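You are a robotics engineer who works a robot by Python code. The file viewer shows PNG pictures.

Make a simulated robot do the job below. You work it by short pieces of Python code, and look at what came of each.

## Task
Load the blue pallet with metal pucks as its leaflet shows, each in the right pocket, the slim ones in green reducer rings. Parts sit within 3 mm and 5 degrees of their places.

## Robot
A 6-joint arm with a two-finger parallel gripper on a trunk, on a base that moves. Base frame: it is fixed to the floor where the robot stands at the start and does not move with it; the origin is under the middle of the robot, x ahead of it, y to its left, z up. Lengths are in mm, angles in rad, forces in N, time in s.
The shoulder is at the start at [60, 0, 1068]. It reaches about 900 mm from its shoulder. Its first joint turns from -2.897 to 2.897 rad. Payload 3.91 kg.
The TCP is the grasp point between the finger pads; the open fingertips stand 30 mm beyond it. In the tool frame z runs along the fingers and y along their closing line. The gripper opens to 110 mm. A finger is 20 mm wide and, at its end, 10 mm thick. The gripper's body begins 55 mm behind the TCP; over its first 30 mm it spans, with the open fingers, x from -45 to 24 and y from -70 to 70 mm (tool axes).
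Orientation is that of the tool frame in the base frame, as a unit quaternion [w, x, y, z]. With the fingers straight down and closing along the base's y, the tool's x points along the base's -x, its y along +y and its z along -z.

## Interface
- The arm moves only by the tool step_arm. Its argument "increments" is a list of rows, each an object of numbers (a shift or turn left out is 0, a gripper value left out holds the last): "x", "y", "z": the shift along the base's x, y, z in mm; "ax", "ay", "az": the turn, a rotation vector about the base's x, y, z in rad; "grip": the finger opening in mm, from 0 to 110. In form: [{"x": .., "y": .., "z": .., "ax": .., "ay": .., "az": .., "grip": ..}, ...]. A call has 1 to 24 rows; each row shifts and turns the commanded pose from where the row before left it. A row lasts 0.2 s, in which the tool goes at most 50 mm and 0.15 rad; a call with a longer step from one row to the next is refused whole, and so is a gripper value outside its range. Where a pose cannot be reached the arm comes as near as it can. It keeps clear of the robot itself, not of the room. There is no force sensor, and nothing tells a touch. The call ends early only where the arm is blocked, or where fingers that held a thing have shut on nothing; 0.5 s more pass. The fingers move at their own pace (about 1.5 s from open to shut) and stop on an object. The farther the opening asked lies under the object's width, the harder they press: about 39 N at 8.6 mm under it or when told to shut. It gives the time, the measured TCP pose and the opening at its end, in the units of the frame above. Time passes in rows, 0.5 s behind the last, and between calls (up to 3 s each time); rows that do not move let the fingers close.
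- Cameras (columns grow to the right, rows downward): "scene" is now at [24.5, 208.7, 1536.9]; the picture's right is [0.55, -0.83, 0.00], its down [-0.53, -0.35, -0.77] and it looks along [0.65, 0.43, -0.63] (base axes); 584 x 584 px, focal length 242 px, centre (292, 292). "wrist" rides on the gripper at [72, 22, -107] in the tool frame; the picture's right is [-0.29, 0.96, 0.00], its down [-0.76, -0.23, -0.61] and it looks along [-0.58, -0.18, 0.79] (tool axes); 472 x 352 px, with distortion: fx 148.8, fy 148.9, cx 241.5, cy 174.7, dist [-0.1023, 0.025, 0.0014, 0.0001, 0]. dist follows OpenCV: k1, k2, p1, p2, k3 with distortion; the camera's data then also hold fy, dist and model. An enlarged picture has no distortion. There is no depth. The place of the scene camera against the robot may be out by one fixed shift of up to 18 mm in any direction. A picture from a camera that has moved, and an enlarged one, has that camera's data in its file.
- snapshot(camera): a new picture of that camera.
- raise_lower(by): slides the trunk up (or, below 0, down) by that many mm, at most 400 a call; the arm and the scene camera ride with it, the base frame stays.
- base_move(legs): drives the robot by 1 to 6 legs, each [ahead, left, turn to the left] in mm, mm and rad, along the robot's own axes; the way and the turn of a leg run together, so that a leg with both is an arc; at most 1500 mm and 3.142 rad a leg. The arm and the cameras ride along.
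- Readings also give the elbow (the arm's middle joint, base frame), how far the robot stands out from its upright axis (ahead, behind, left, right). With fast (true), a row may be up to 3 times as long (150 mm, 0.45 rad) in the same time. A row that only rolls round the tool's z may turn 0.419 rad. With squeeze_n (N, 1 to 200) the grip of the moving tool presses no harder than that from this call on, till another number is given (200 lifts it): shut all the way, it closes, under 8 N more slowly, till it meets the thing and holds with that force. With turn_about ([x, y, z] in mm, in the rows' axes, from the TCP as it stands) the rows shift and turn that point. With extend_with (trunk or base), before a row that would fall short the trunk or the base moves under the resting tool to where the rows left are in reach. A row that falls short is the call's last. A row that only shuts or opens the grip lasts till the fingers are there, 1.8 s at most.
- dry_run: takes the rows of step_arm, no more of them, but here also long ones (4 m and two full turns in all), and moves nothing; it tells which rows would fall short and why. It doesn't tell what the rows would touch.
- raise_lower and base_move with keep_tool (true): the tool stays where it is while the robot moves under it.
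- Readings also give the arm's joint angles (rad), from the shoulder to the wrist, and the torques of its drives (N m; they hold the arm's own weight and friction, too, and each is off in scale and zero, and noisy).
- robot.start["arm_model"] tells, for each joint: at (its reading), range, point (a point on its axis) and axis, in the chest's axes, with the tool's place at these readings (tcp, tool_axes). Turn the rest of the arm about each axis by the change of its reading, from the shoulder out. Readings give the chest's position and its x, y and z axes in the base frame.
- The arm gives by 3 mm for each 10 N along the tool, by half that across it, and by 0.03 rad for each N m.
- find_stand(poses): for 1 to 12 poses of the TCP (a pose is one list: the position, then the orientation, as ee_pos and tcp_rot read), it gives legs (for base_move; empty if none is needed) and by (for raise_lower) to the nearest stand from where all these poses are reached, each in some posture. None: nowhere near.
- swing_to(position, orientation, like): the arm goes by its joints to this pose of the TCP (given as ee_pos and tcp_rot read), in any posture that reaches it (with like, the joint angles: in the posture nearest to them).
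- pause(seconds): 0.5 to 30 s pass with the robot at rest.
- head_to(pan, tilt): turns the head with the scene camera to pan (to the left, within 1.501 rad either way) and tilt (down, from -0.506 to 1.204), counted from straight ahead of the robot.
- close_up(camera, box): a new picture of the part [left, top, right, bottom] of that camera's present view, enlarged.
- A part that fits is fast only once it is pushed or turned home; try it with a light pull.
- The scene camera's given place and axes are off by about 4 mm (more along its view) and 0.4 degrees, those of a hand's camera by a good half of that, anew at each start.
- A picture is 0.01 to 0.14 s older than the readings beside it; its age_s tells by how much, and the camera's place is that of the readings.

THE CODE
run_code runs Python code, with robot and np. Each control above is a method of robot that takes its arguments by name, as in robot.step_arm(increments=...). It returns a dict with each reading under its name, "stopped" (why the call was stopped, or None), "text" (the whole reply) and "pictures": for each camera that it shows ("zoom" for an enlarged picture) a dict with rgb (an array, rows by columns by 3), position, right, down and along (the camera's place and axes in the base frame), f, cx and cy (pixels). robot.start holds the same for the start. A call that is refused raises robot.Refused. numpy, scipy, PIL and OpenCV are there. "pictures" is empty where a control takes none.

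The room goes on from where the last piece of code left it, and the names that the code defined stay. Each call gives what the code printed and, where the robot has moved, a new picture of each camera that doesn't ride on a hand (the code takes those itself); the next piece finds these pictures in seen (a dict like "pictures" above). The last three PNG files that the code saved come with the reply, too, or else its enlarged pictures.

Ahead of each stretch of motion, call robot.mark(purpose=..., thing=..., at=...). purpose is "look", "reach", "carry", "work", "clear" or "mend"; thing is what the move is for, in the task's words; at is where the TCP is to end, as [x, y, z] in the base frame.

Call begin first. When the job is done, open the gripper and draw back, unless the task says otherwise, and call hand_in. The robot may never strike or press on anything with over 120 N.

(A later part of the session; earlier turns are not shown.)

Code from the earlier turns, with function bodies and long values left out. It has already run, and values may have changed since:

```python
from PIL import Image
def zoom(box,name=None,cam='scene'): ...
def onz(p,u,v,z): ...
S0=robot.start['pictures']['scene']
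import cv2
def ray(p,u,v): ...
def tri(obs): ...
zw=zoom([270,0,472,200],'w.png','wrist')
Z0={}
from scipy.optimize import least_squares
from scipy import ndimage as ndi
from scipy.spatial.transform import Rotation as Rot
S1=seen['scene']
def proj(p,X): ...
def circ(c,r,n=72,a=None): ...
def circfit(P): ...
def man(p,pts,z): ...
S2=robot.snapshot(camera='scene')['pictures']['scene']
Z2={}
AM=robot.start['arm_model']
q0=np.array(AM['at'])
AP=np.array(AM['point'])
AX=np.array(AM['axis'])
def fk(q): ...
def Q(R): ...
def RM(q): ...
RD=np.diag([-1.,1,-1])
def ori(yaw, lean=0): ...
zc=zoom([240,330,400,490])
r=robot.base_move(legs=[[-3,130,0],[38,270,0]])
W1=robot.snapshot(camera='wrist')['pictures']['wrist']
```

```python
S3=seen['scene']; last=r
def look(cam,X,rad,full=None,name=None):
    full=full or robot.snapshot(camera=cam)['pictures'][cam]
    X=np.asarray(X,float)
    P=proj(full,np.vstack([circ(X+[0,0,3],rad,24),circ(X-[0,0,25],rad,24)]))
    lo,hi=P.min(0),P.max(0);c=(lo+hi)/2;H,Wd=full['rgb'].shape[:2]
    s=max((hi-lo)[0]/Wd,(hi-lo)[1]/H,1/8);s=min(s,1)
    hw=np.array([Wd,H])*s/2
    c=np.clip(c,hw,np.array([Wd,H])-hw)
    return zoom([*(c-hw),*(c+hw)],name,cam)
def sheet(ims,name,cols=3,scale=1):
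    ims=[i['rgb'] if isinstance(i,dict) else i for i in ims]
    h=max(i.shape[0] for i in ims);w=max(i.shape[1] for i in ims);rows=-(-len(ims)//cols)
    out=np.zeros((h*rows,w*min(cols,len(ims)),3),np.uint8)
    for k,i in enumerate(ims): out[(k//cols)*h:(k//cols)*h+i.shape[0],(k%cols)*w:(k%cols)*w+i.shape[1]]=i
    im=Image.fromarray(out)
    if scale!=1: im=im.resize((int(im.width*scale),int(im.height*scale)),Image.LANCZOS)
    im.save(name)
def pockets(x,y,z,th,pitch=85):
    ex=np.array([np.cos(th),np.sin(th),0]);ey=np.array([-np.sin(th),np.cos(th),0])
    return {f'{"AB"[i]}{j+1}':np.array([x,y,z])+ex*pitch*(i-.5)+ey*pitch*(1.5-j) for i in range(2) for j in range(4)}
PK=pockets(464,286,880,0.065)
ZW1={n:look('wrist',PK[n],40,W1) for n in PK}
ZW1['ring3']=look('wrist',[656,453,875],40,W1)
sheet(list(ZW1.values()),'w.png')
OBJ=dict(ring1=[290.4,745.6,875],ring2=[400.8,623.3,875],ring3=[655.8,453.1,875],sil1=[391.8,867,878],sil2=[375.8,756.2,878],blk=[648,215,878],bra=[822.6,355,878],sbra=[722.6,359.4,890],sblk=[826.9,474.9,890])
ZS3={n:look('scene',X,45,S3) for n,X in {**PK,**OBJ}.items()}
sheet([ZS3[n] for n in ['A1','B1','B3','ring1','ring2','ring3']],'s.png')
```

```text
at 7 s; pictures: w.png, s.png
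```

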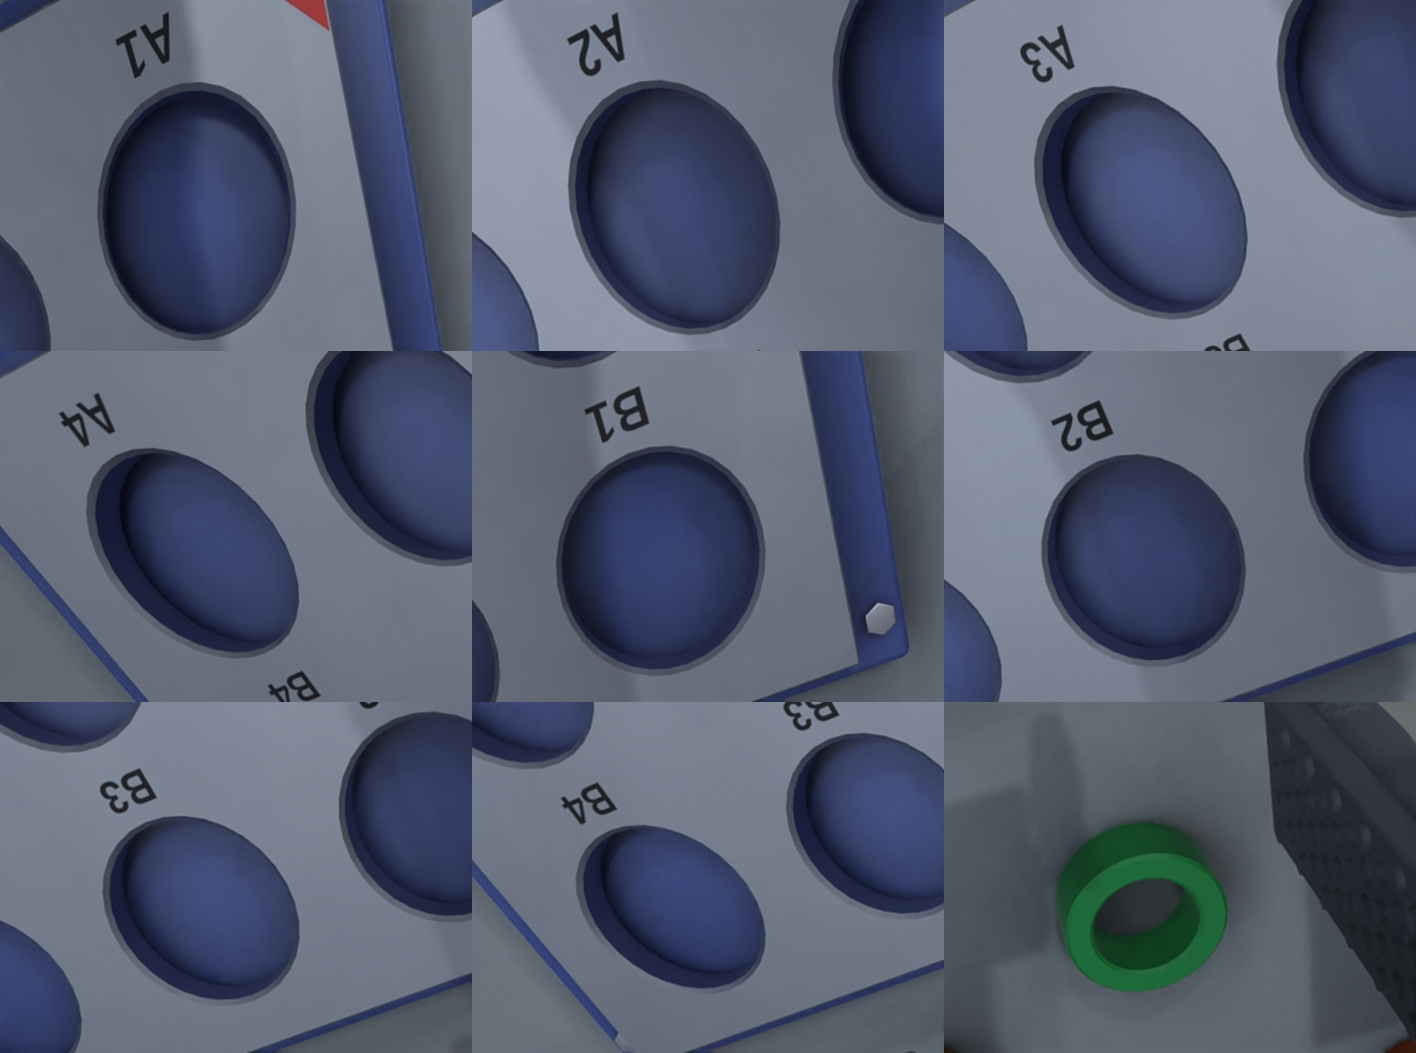

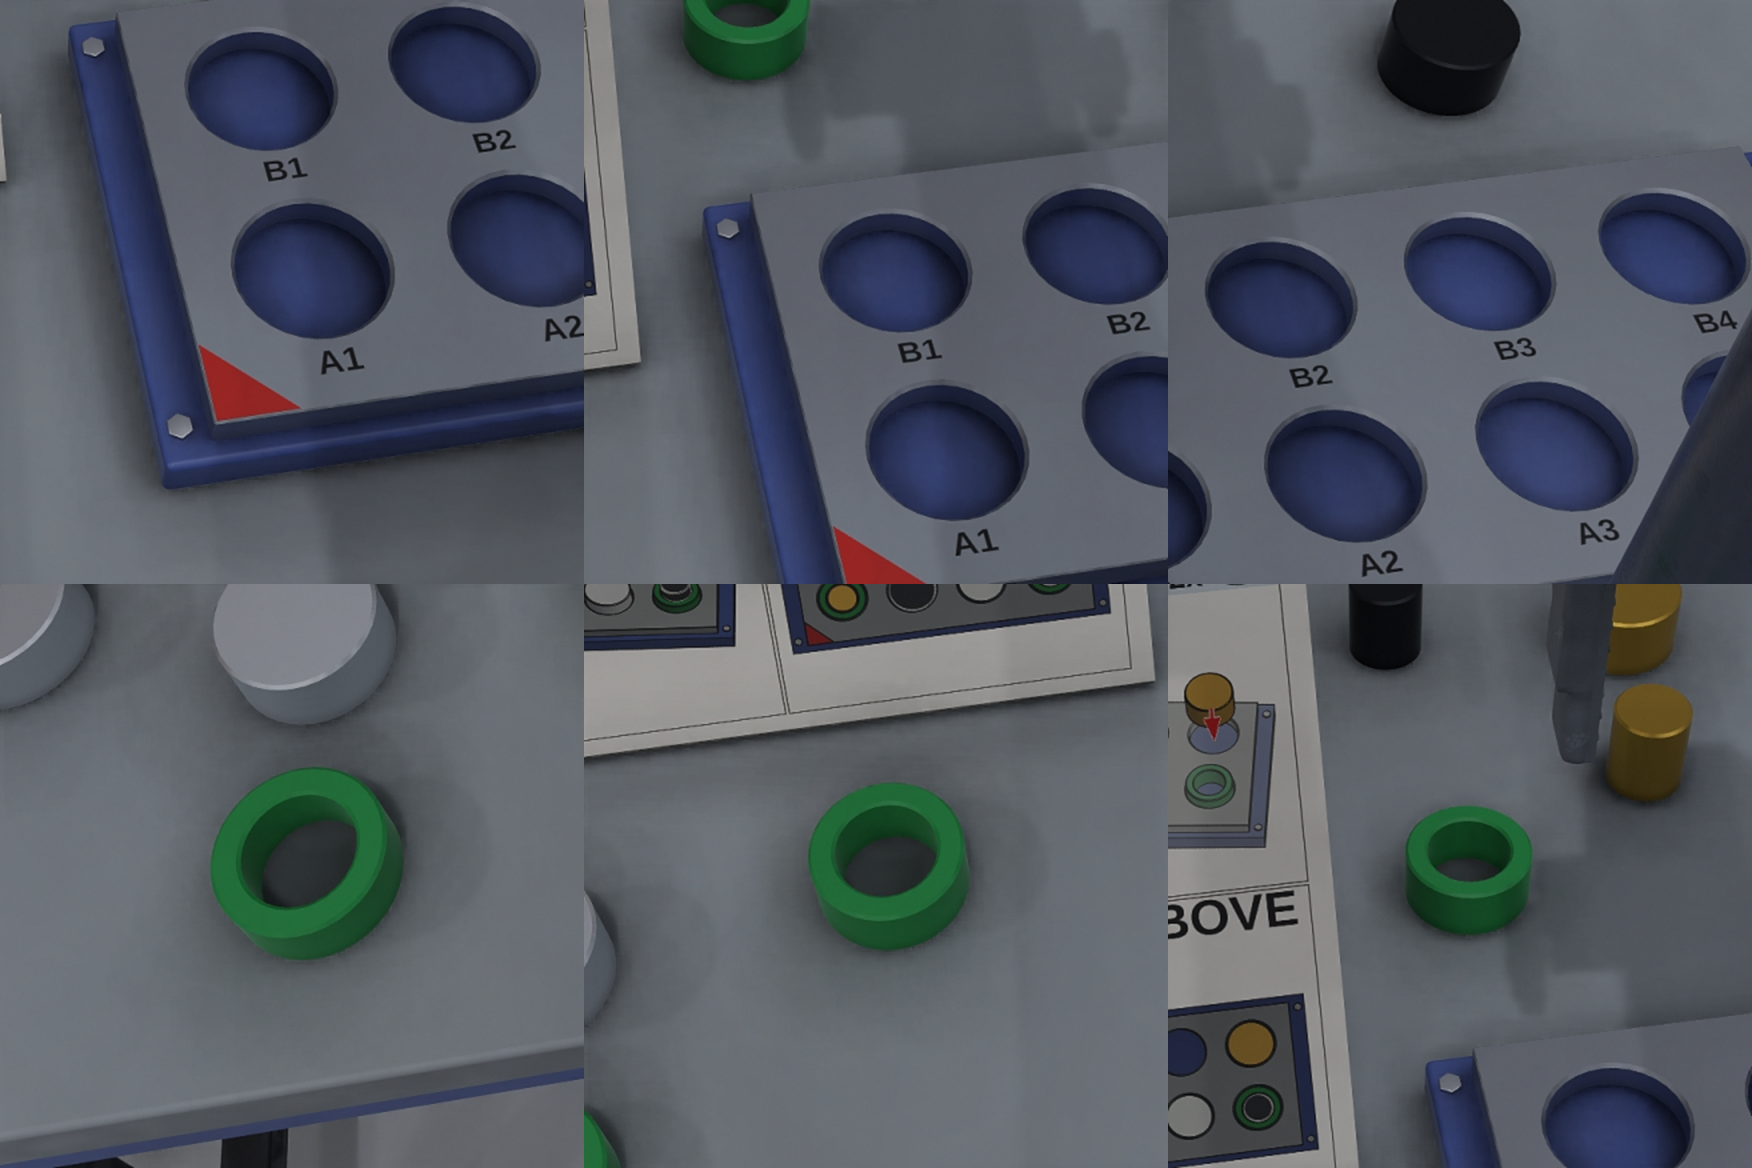

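```python
def edges(p,c,r,a,w,mode='max',feat=None):
    img=p['rgb'].astype(np.float32)
    if feat is not None: img=feat(img)[...,None]
    t=np.linspace(-w,w,81);out=[]
    H,Wd=img.shape[:2]
    for ang in a:
        P=proj(p,np.asarray(c,float)+np.outer(r+t,[np.cos(ang),np.sin(ang),0]))
        if P.min()<2 or P[:,0].max()>Wd-3 or P[:,1].max()>H-3: continue
        step=np.linalg.norm(P[-1]-P[0])/80
        pr=np.stack([ndi.map_coordinates(img[...,k],[P[:,1]-.5,P[:,0]-.5],order=1) for k in range(img.shape[2])],-1)
        g=ndi.gaussian_filter1d(pr,max(0.8/step,1),axis=0,order=1,mode='nearest')/step
        if mode=='fall': g=np.maximum(-g.sum(1),0)
        elif mode in('rise','outer'): g=np.maximum(g.sum(1),0)
        else: g=np.linalg.norm(g,axis=1)
        pk=[i for i in range(2,79) if g[i]>=g[i-1] and g[i]>g[i+1]]
        if not pk: continue
        m=max(g[i] for i in pk)
        if m<1.0: continue
        i=[i for i in pk if g[i]>0.4*m][-1] if mode=='outer' else max(pk,key=lambda i:g[i])
        d=0.5*(g[i-1]-g[i+1])/(g[i-1]-2*g[i]+g[i+1])
        out.append(P[i]+(P[i+1]-P[i-1])/2*d)
    return np.array(out).reshape(-1,2)
def back(p,uv,z):
    d=p['along']+np.outer((uv[:,0]-p['cx'])/p['f'],p['right'])+np.outer((uv[:,1]-p['cy'])/p.get('fy',p['f']),p['down'])
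    return p['position']+d*((z-p['position'][2])/d[:,2])[:,None]
ALL=np.linspace(0,2*np.pi,90,endpoint=False)
def rfit(P,c,r,fixr=False,s=0.2):
    f=lambda x:np.hypot(P[:,0]-x[0],P[:,1]-x[1])-(r if fixr else x[2])
    x=least_squares(f,[c[0],c[1],r],loss='soft_l1',f_scale=0.5).x
    x=least_squares(f,x,loss='cauchy',f_scale=s).x
    return x,f(x)
def fitpocket(p,c,r=31,ws=(7,3,2),mode='outer',feat=lambda i:i[...,0]):
    c=np.array(c,float)
    for w in ws:
        uv=edges(p,c,r,ALL,w,mode if w<5 else 'rise',feat);x,res=rfit(back(p,uv,c[2]),c,r);c[:2]=x[:2];r=x[2]
    ok=abs(res)<0.5
    return c,r,uv[ok],res[ok].std()
def arcs(p,c,r,m=0.15):
    d=np.array(c[:2])-p['position'][:2];a0=np.arctan2(d[1],d[0]);D=np.linalg.norm(d)
    h=np.arccos(min(1,r/D)) # half angle of the near side seen
    return a0+np.linspace(-(np.pi-h-m),np.pi-h-m,50),a0+np.pi+np.linspace(-max(h-m,0.01),max(h-m,0.01),40)
def fitcyl(p,c,r,h,ws=(8,3,2),feat=None,mode='max',fix=False):
    c=np.array(c,float)
    for w in ws:
        at,ab=arcs(p,c,r)
        ut=edges(p,c,r,at,w,mode,feat);ub=edges(p,c-[0,0,h],r,ab,w,mode,feat)
        def f(x):
            rr,hh=(r,h) if fix else x[2:]
            return np.r_[np.linalg.norm(back(p,ut,c[2])[:,:2]-x[:2],axis=1)-rr,np.linalg.norm(back(p,ub,c[2]-hh)[:,:2]-x[:2],axis=1)-rr]
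        x=least_squares(f,[c[0],c[1],r,h],loss='soft_l1',f_scale=0.5).x
        x=least_squares(f,x,loss='cauchy',f_scale=0.2).x;res=f(x)
        c[:2]=x[:2]
        if not fix: r,h=x[2:]
    ok=abs(res)<0.6
    return dict(c=c,r=r,h=h,ut=ut[ok[:len(ut)]],ub=ub[ok[len(ut):]],sd=res[ok].std(),n=int(ok.sum()))
green=lambda i:200*(i[...,1]-i[...,0])/(i[...,1]+i[...,0]+30)
greenl=lambda i:(i[...,1]-i[...,0])
np.set_printoptions(precision=2,suppress=True)
def show(f): return f"{f['c']} d {2*f['r']:.2f} h {f['h']:.2f} sd {f['sd']:.2f} n {f['n']}"
PF={}
for n in PK:
    c,rr,uv,sd=fitpocket(ZW1[n],PK[n]);PF[n]=(c,uv);print(n,c,round(2*rr,2),len(uv),round(sd,2))
print('w ring3',show(fitcyl(ZW1['ring3'],OBJ['ring3'],28.3,25)))
for n in OBJ:
    slim=n in('sbra','sblk')
    print(n,show(fitcyl(ZS3[n],OBJ[n],18 if slim else 28.3,42 if slim else 27)))
for n,k in dict(ring1='left',ring2='left',ring3='back',sil1='left',sil2='left',blk='blk',bra='back',sbra='back',sblk='back').items():
    slim=n in('sbra','sblk')
    print('S0',n,show(fitcyl(Z0[k],OBJ[n],18 if slim else 28.3,42 if slim else 27)))
```

```text
A1 [415.85 397.41 880.  ] 62.0 90 0.04
A2 [420.76 312.46 880.  ] 61.98 71 0.06
A3 [425.88 232.7  880.  ] 56.38 41 0.16
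A4 [430.78 150.76 880.  ] 57.04 37 0.05
B1 [500.94 402.41 880.  ] 62.09 90 0.04
B2 [506.06 317.2  880.  ] 62.22 90 0.06
B3 [508.17 237.65 880.  ] 56.64 36 0.11
B4 [512.96 155.57 880.  ] 57.26 35 0.05
w ring3 [652.82 446.84 875.  ] d 61.72 h -0.69 sd 0.29 n 31
ring1 [293.91 741.66 875.  ] d 57.44 h 24.59 sd 0.06 n 86
ring2 [404.02 618.98 875.  ] d 57.35 h 24.25 sd 0.08 n 90
ring3 [658.82 448.65 875.  ] d 57.19 h 23.98 sd 0.09 n 89
sil1 [396.34 863.37 878.  ] d 56.69 h 31.97 sd 0.18 n 84
sil2 [379.6  750.91 878.  ] d 56.75 h 31.71 sd 0.20 n 85
blk [649.5 209.3 878. ] d 57.22 h 30.25 sd 0.11 n 90
bra [825.08 354.28 878.  ] d 66.60 h 26.20 sd 0.25 n 44
sbra [725.72 354.3  890.  ] d 36.53 h 40.99 sd 0.15 n 89
sblk [830.29 469.77 890.  ] d 36.33 h 41.04 sd 0.11 n 90
S0 ring1 [290.39 745.63 875.  ] d 57.28 h 24.07 sd 0.10 n 90
S0 ring2 [400.57 623.34 875.  ] d 57.16 h 24.06 sd 0.10 n 90
S0 ring3 [655.72 452.83 875.  ] d 57.14 h 23.88 sd 0.12 n 89
S0 sil1 [391.53 867.96 878.  ] d 57.63 h 30.05 sd 0.16 n 80
S0 sil2 [375.54 756.45 878.  ] d 57.64 h 29.97 sd 0.19 n 81
S0 blk [648.06 214.91 878.  ] d 57.27 h 30.11 sd 0.07 n 90
S0 bra [824.29 355.12 878.  ] d 57.07 h 30.52 sd 0.17 n 90
S0 sbra [723.01 359.31 890.  ] d 36.74 h 40.63 sd 0.13 n 87
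S0 sblk [826.82 474.55 890.  ] d 36.09 h 41.14 sd 0.15 n 90
at 7 s; pictures: none, as the robot has not moved
```

```python
PK=pockets(465.9,272.5,880,0.059)
for n in PK:
    c,rr,uv,sd=fitpocket(ZW1[n],PK[n],ws=(3,2));PF[n]=(c,uv);print(n,c,round(2*rr,2),len(uv),round(sd,2))
for n in ['A1','A2','A3','B1','B2','B3','B4']:
    c,rr,uv,sd=fitpocket(ZS3[n],PK[n]+[1,8,0],ws=(3,2),mode='max');print('S',n,c,round(2*rr,2),len(uv),round(sd,2))
print('w ring3',show(fitcyl(ZW1['ring3'],[658,441,875],28.3,24,ws=(14,6,2),feat=green,mode='fall')))
# inner rim and floor of the pockets
blue=lambda i:-(i[...,2]-i[...,0])*3
for n in ['A1','B1','A2']:
    c,rr,uv,sd=fitpocket(ZW1[n],PF[n][0]-[0,0,1.5],r=29.3,ws=(1,0.8),mode='rise');print('inner',n,c,round(2*rr,2),len(uv),round(sd,2))
def draw(p,curves,s=2):
    im=cv2.resize(p['rgb'],None,fx=s,fy=s,interpolation=cv2.INTER_CUBIC).copy()
    im=np.clip(255*(im/255.)**0.7,0,255).astype(np.uint8)
    for k,C in enumerate(curves):
        for u,v in proj(p,C): cv2.circle(im,(int(round((u*s-.5)*16)),int(round((v*s-.5)*16))),16,[(255,0,0),(255,255,0),(0,255,255),(255,0,255)][k%4],-1,cv2.LINE_AA,4)
    return im
sheet([draw(ZW1[n],[circ(PF[n][0],31),circ(PF[n][0]-[0,0,1.5],29.5),circ(PF[n][0]-[0,0,10],29.5)]) for n in ['A1','A4','B4','B3']],'w.png',2)
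```

```text
A1 [415.85 397.41 880.  ] 62.0 90 0.04
A2 [420.75 312.37 880.  ] 62.09 90 0.05
A3 [425.69 227.03 880.  ] 62.16 90 0.05
A4 [430.74 141.67 880.  ] 62.37 90 0.06
B1 [500.94 402.41 880.  ] 62.09 90 0.04
B2 [506.06 317.2  880.  ] 62.22 90 0.06
B3 [510.94 232.   880.  ] 62.23 90 0.06
B4 [515.39 147.99 880.  ] 59.64 62 0.17
S A1 [414.63 402.78 880.  ] 58.84 65 0.14
S A2 [421.16 317.95 880.  ] 61.38 77 0.1
S A3 [426.3  233.84 880.  ] 61.31 76 0.09
S B1 [500.06 407.79 880.  ] 61.3 66 0.12
S B2 [505.18 323.53 880.  ] 61.24 74 0.12
S B3 [510.33 239.52 880.  ] 61.23 77 0.09
S B4 [515.43 155.59 880.  ] 61.13 78 0.11
w ring3 [663.4  440.79 875.  ] d 57.11 h 23.97 sd 0.04 n 90
inner A1 [415.84 397.44 878.5 ] 58.83 90 0.06
inner B1 [500.9  402.41 878.5 ] 58.93 90 0.05
inner A2 [420.77 312.42 878.5 ] 58.98 90 0.05
at 7 s; pictures: w.png
```

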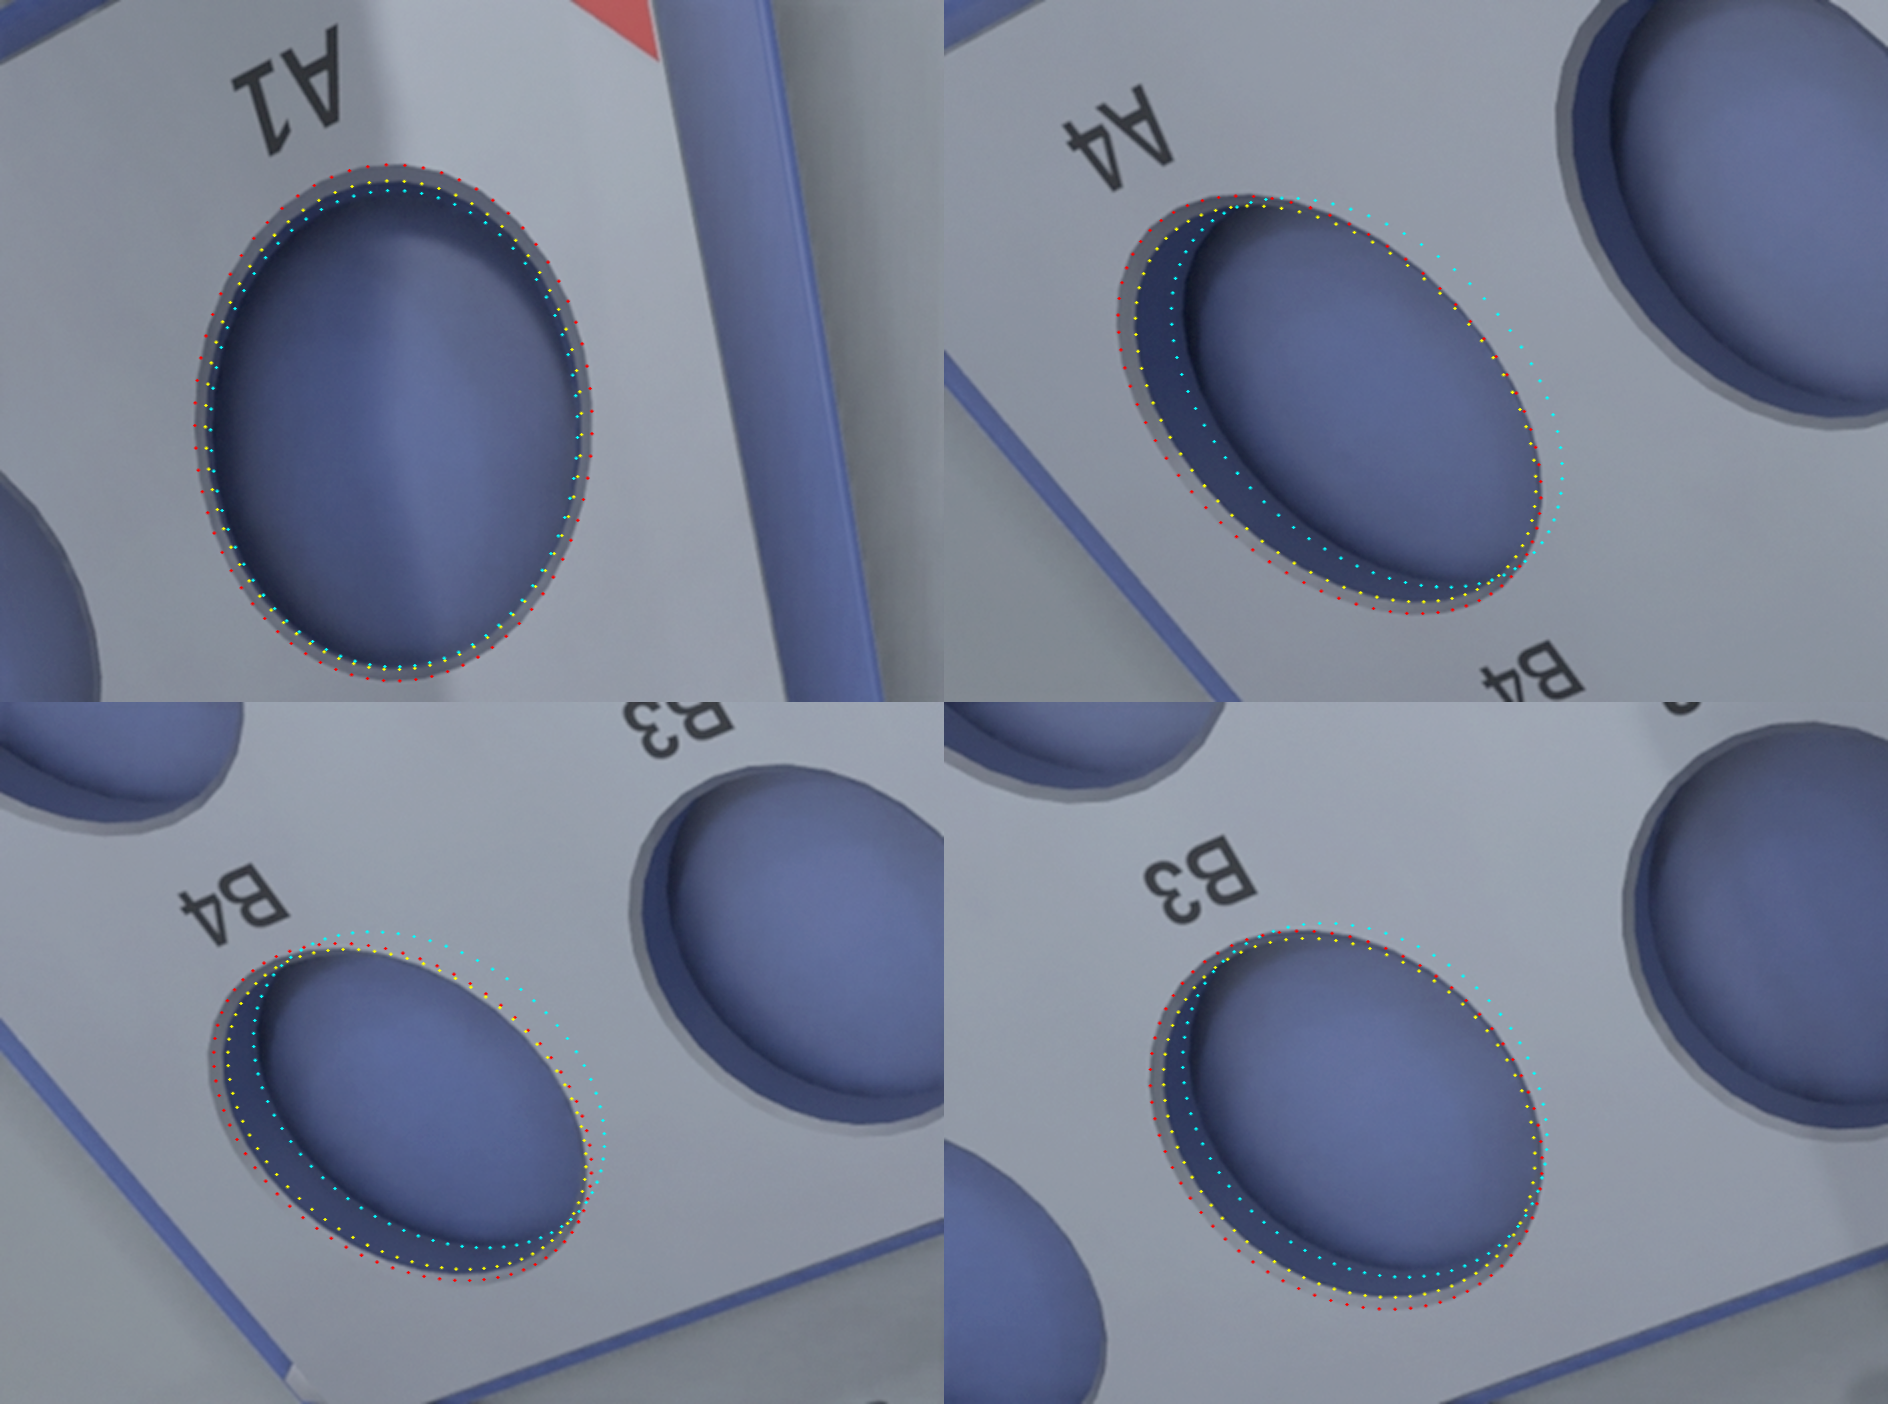

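```python
print('cap',onz(S2,340.6,137.2,1328))
print('body',onz(S2,290+120*150/584,100+365*150/584,1122+110),onz(S2,290+120*150/584,100+365*150/584,1122+90))
a=zoom([245,190,335,280]);b=zoom([80,185,170,275]);c=zoom([245,255,335,345])
d=zoom([280,50,420,190],None,'wrist')
sheet([a,b,c,d],'s.png',2);LF=(a,b,c,d)
print(tri([(S3,280,202),(S0,313,257)]),tri([(S3,111,217),(S0,215,230)]),tri([(S3,289,304),(S0,290,342)]))
print(onz(W1,297,79.5,845))
```

```text
cap [ 473.07   15.11 1328.  ]
body [ 458.47   42.68 1232.  ] [ 489.45   35.38 1212.  ]
(array([ 620.44,  521.46, 1132.51]), [0.2, 0.2]) (array([ 593.89,  940.3 , 1131.39]), [3.4, 3.4]) (array([473.04, 513.52, 865.65]), [0.8, 0.8])
[486.09 510.22 845.  ]
at 7 s; pictures: s.png
```

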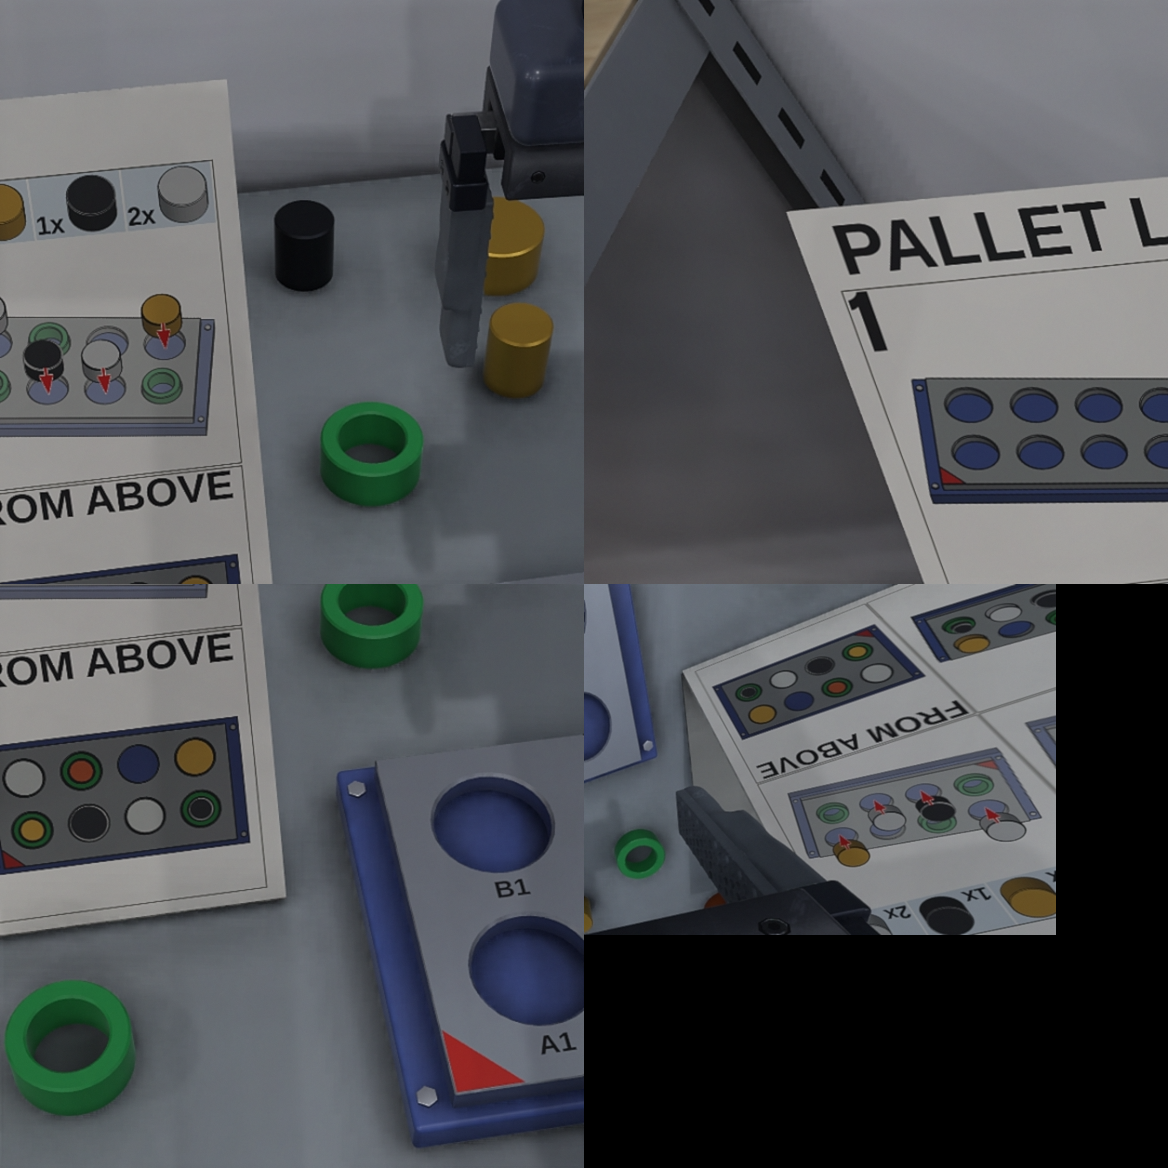

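```python
from scipy.spatial.transform import Slerp
def pose(): return np.array(last['ee_pos'],float),RM(last['tcp_rot'])
def plan(wps,v=42,wv=0.13,blend=1.0,acc=14,endv=None,start=None):
    """wps: list of (pos,R,grip or None); rounded corners, eased ends"""
    p,R=start or pose();P=[p];Rs=[R];G=[None]
    for w in wps: P.append(np.array(w[0],float));Rs.append(w[1]);G.append(w[2] if len(w)>2 else None)
    L=[max(np.linalg.norm(P[i+1]-P[i]),Rot.from_matrix(Rs[i+1]@Rs[i].T).magnitude()*v/wv,1e-3) for i in range(len(wps))]
    S=np.r_[0,np.cumsum(L)];T=S[-1];P=np.array(P)
    sl=Slerp(S,Rot.from_matrix(Rs))
    n=1
    while True:
        k=np.arange(n);st=np.minimum(np.minimum((k+0.7)*acc,(n-k-0.5)*(endv or acc)),v)
        if st.sum()>=T: break
        n+=1
    s=np.minimum(np.r_[0,np.cumsum(st*T/st.sum())],T)
    def pos(x):
        out=np.array([np.interp(x,S,P[:,j]) for j in range(3)])
        for i in range(1,len(S)-1):
            b=blend*min(0.45*L[i-1],0.45*L[i],60)
            if abs(x-S[i])<b:
                out=out+((P[i+1]-P[i])/L[i]-(P[i]-P[i-1])/L[i-1])*(b-abs(x-S[i]))**2/(4*b)
        return out
    pp=np.array([pos(x) for x in s]);rr=sl(s);rows=[]
    for i in range(n):
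        d=pp[i+1]-pp[i];a=(rr[i+1]*rr[i].inv()).as_rotvec()
        row=dict(zip(['x','y','z','ax','ay','az'],map(float,np.r_[d,a])))
        g=G[min(np.searchsorted(S,s[i]+1e-6),len(S)-1)]
        if g is not None: row['grip']=float(g)
        rows.append(row)
    return rows
def run(rows,**kw):
    global last
    for i in range(0,len(rows),24):
        last=robot.step_arm(increments=rows[i:i+24],**kw)
        if last['stopped']: break
    print('t',last['time'],'pos',last['ee_pos'],'rot',last['tcp_rot'],'open',last['opening'],'stop',last['stopped'],'n',len(rows),'chest z',last['chest position'][2],'tq',last['joint torques'])
    if last['stopped']: raise RuntimeError(last['text'])
def go(wps,kw={},**k):
    run(plan(wps,**k),**kw)
def wsnap(name='w.png'):
    w=robot.snapshot(camera='wrist')['pictures']['wrist']
    if name: Image.fromarray(w['rgb']).resize((944,704),Image.LANCZOS).save(name)
    return w
VW=[dict(pose=pose(),pics=ZW1,full=W1)]
rows=plan([([655,400,1100],ori(0.35),76),([663,441,940],ori(1.5))]);print(robot.dry_run(increments=rows)['text'])
robot.mark(purpose='reach',thing='green reducer ring',at=[665,441,892])
go([([655,400,1100],ori(0.35),76)])
W2=wsnap()
```

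```text
every row is in reach
t 9.3 pos [653.5, 398.8, 1097.3] rot [0.001, -0.173, 0.985, 0.0] open 76.1 stop None n 7 chest z 1067.1 tq [1.49, -18.3, -0.26, -8.49, 0.02, -0.07, -0.07]
at 9 s; pictures: scene, w.png
```

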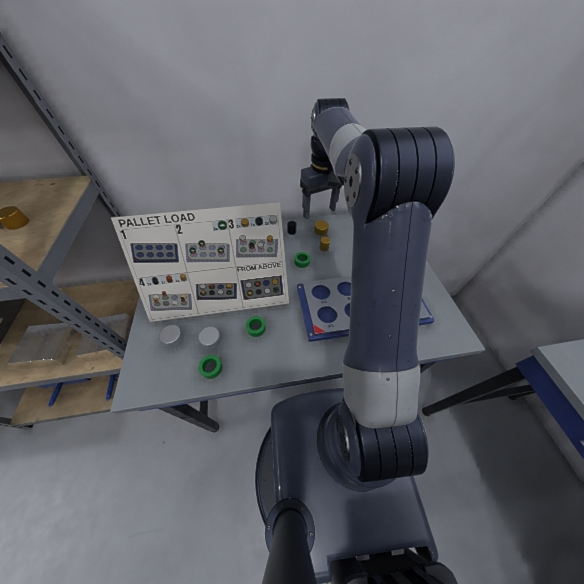

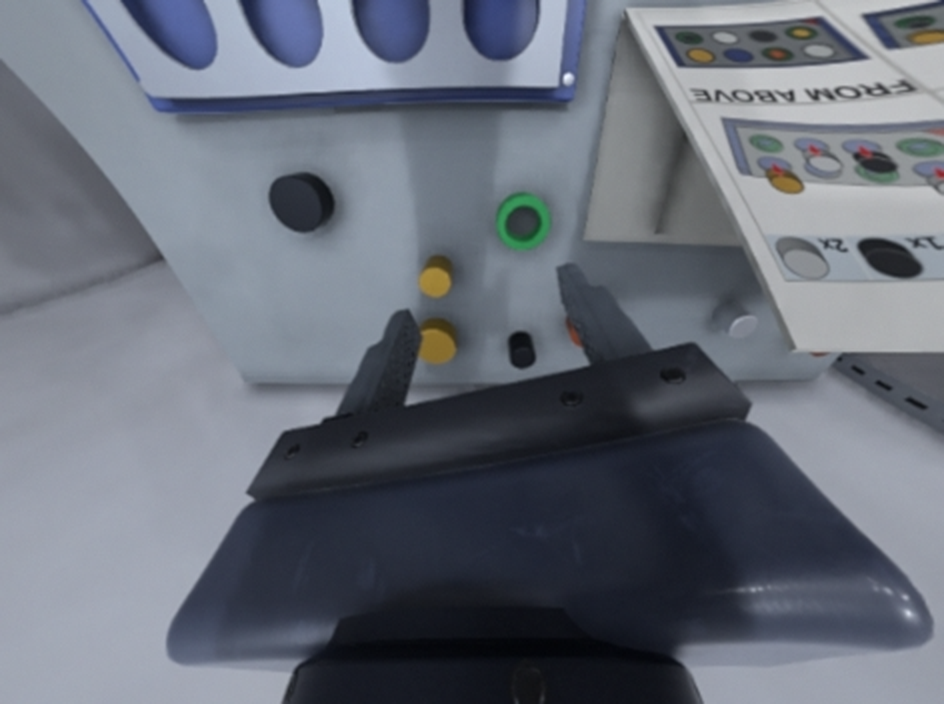

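```python
zz=zoom([350,140,440,207],'z.png','wrist')
print(onz(W2,410,176,885),onz(W2,371,162.5,885))
OBJ.update(ring3=[665,441,869],blk=[655,200,875],bra=[832,343,875],sbra=[732,347,885],sblk=[836,463,885])
ZW2={n:look('wrist',OBJ[n],42,W2) for n in ['ring3','blk','bra','sbra','sblk']}
ZW2['B1']=look('wrist',PK['B1'],42,W2)
sheet(list(ZW2.values()),'w.png')
VW.append(dict(pose=pose(),pics=ZW2,full=W2))
for n in ['ring3','blk','bra','sbra','sblk']:
    slim=n in('sbra','sblk')
    print(n,show(fitcyl(ZW2[n],OBJ[n],18.3 if slim else 29,41 if slim else (24 if n=='ring3' else 30))))
```

```text
[799.21 915.1  885.  ] [761.15 756.91 885.  ]
ring3 [660.13 442.5  869.  ] d 58.50 h 25.28 sd 0.05 n 85
blk [646.73 198.04 875.  ] d 58.60 h 31.04 sd 0.04 n 85
bra [829.55 340.02 875.  ] d 58.50 h 31.12 sd 0.12 n 80
sbra [726.94 345.47 885.  ] d 37.52 h 40.86 sd 0.18 n 86
sblk [835.64 463.01 885.  ] d 37.62 h 41.58 sd 0.04 n 90
at 9 s; pictures: z.png, w.png
```

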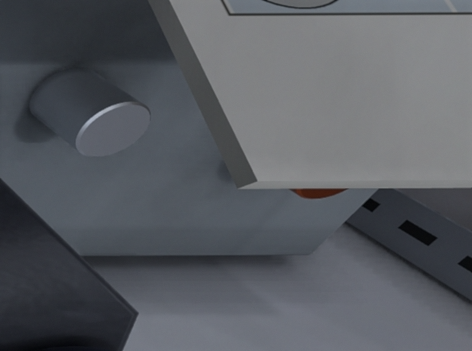

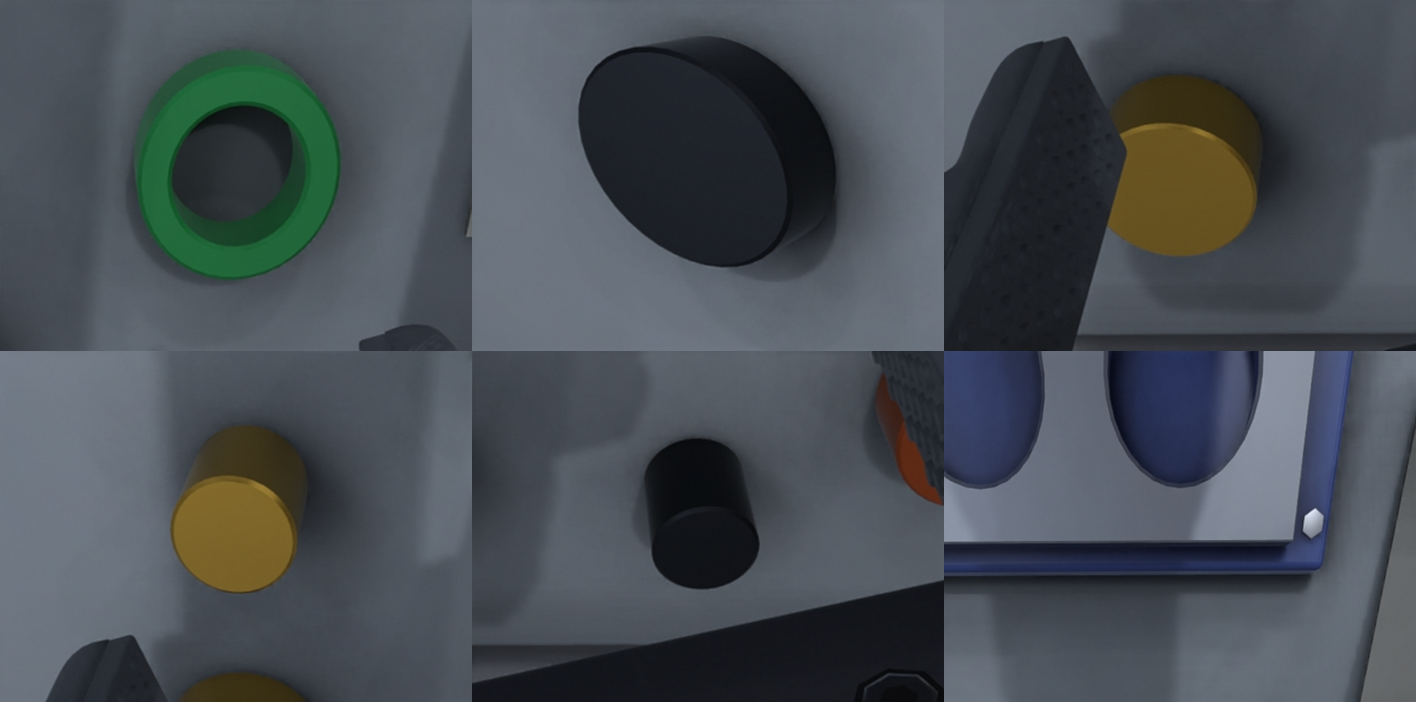

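```python
for n in ['B2','B3']: ZW2[n]=look('wrist',PK[n],42,W2)
print('W1',show(fitcyl(ZW1['ring3'],[667.3,441.5,869],29,24,ws=(2,2))))
print('W2',show(fitcyl(ZW2['ring3'],[660.1,442.5,869],29,24,ws=(2,2),feat=green,mode='fall')))
for n in ['B1','B2','B3']:
    c,rr,uv,sd=fitpocket(ZW2[n],PK[n]+[-5,0,0],ws=(8,4,2));print(n,c,round(2*rr,2),len(uv),round(sd,2))
for n in ['A4','B4','A3','B3','B2']:
    c,rr,uv,sd=fitpocket(zw,PK[n]+[-2,14,0],ws=(6,3,2));print('W0',n,c,round(2*rr,2),len(uv),round(sd,2))
print(W1['position'],W2['position'],last['text'])
ZC=[zz]
```

```text
W1 [667.47 441.56 869.  ] d 58.28 h 24.68 sd 0.06 n 90
W2 [660.04 442.43 869.  ] d 58.47 h 24.48 sd 0.04 n 86
B1 [493.5  403.19 880.  ] 62.22 49 0.05
B2 [498.28 317.84 880.  ] 62.26 50 0.05
B3 [503.1  232.38 880.  ] 62.32 50 0.05
W0 A4 [432.21 156.79 880.  ] 59.53 73 0.17
W0 B4 [516.87 161.82 880.  ] 59.22 84 0.18
W0 A3 [427.43 241.29 880.  ] 58.9 69 0.2
W0 B3 [512.18 246.35 880.  ] 58.65 82 0.21
W0 B2 [507.31 330.73 880.  ] 58.39 76 0.21
[ 430.   396.9 1228.9] [ 577.2  393.7 1204.1] time: 9.3
ee_pos: [653.5, 398.8, 1097.3]
tcp_rot: [0.001, -0.173, 0.985, 0.0]
opening: 76.1
joint angles: [0.007, 0.74, 0.0, 0.899, 0.0, 1.499, -0.349]
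joint torques: [1.49, -18.3, -0.26, -8.49, 0.02, -0.07, -0.07]
elbow: [320.7, 399.5, 1356.8]
joints allow a turn about the tool's z of: [3.316, -2.618]
trunk travel left (down, up): [-508.0, 82.0]
robot x, y, heading: [34.9, 395.5, 0.008]
stands out: [666.0, 296.0, 296.0, 296.0]
chest position: [34.6, 399.1, 1067.1]
chest axes: [[1.0, 0.0043, -0.001], [-0.0043, 1.0, -0.0004], [0.001, 0.0004, 1.0]]
head pan, tilt: [-0.101, 0.949]
at 9 s; pictures: 078_zoom.png, 079_zoom.png
```

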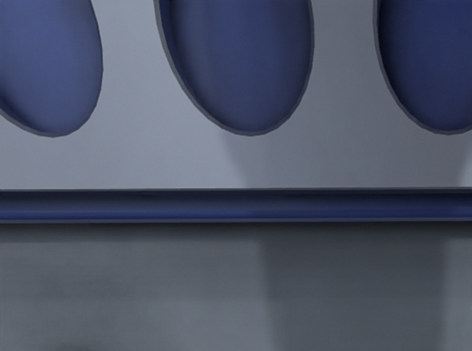

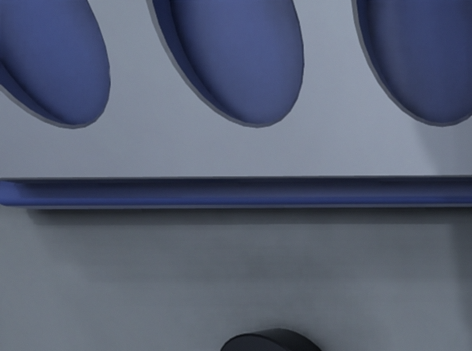

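```python
LOG=[]
_run=run
CMD=[np.array([655,400,1100.]),ori(0.35)]
def go(wps,kw={},**k):
    rows=plan(wps,start=(CMD[0],CMD[1]),**k)
    CMD[0]=np.array(wps[-1][0],float);CMD[1]=wps[-1][1]
    run(rows,**kw);rep()
def rep():
    p,R=pose();print('   meas-cmd',p-CMD[0],1000*Rot.from_matrix(R@CMD[1].T).as_rotvec())
go([([656,425,1000],ori(1.1)),([657,441,948],ori(1.45))])
W3=wsnap()
ZW3={'ring3':look('wrist',[656,440,886],40,W3)}
VW.append(dict(pose=pose(),pics=ZW3,full=W3))
print(show(fitcyl(ZW3['ring3'],[656,440,886],27.7,23.4)))
print(proj(W3,[770,885,900]),proj(W3,[500,400,895]))
sheet([ZW3['ring3']],'z.png')
```

```text
t 12.1 pos [655.1, 441.5, 947.5] rot [0.001, -0.663, 0.748, 0.005] open 76.1 stop None n 12 chest z 1067.0 tq [1.25, -19.42, -0.28, -7.28, 0.08, -0.19, -0.04]
   meas-cmd [-1.9  0.5 -0.5] [8.82 5.14 0.46]
[655.   440.47 886.  ] d 55.40 h 23.71 sd 0.04 n 90
[264.86 277.92] [390.25  35.98]
at 12 s; pictures: scene, w.png, z.png
```

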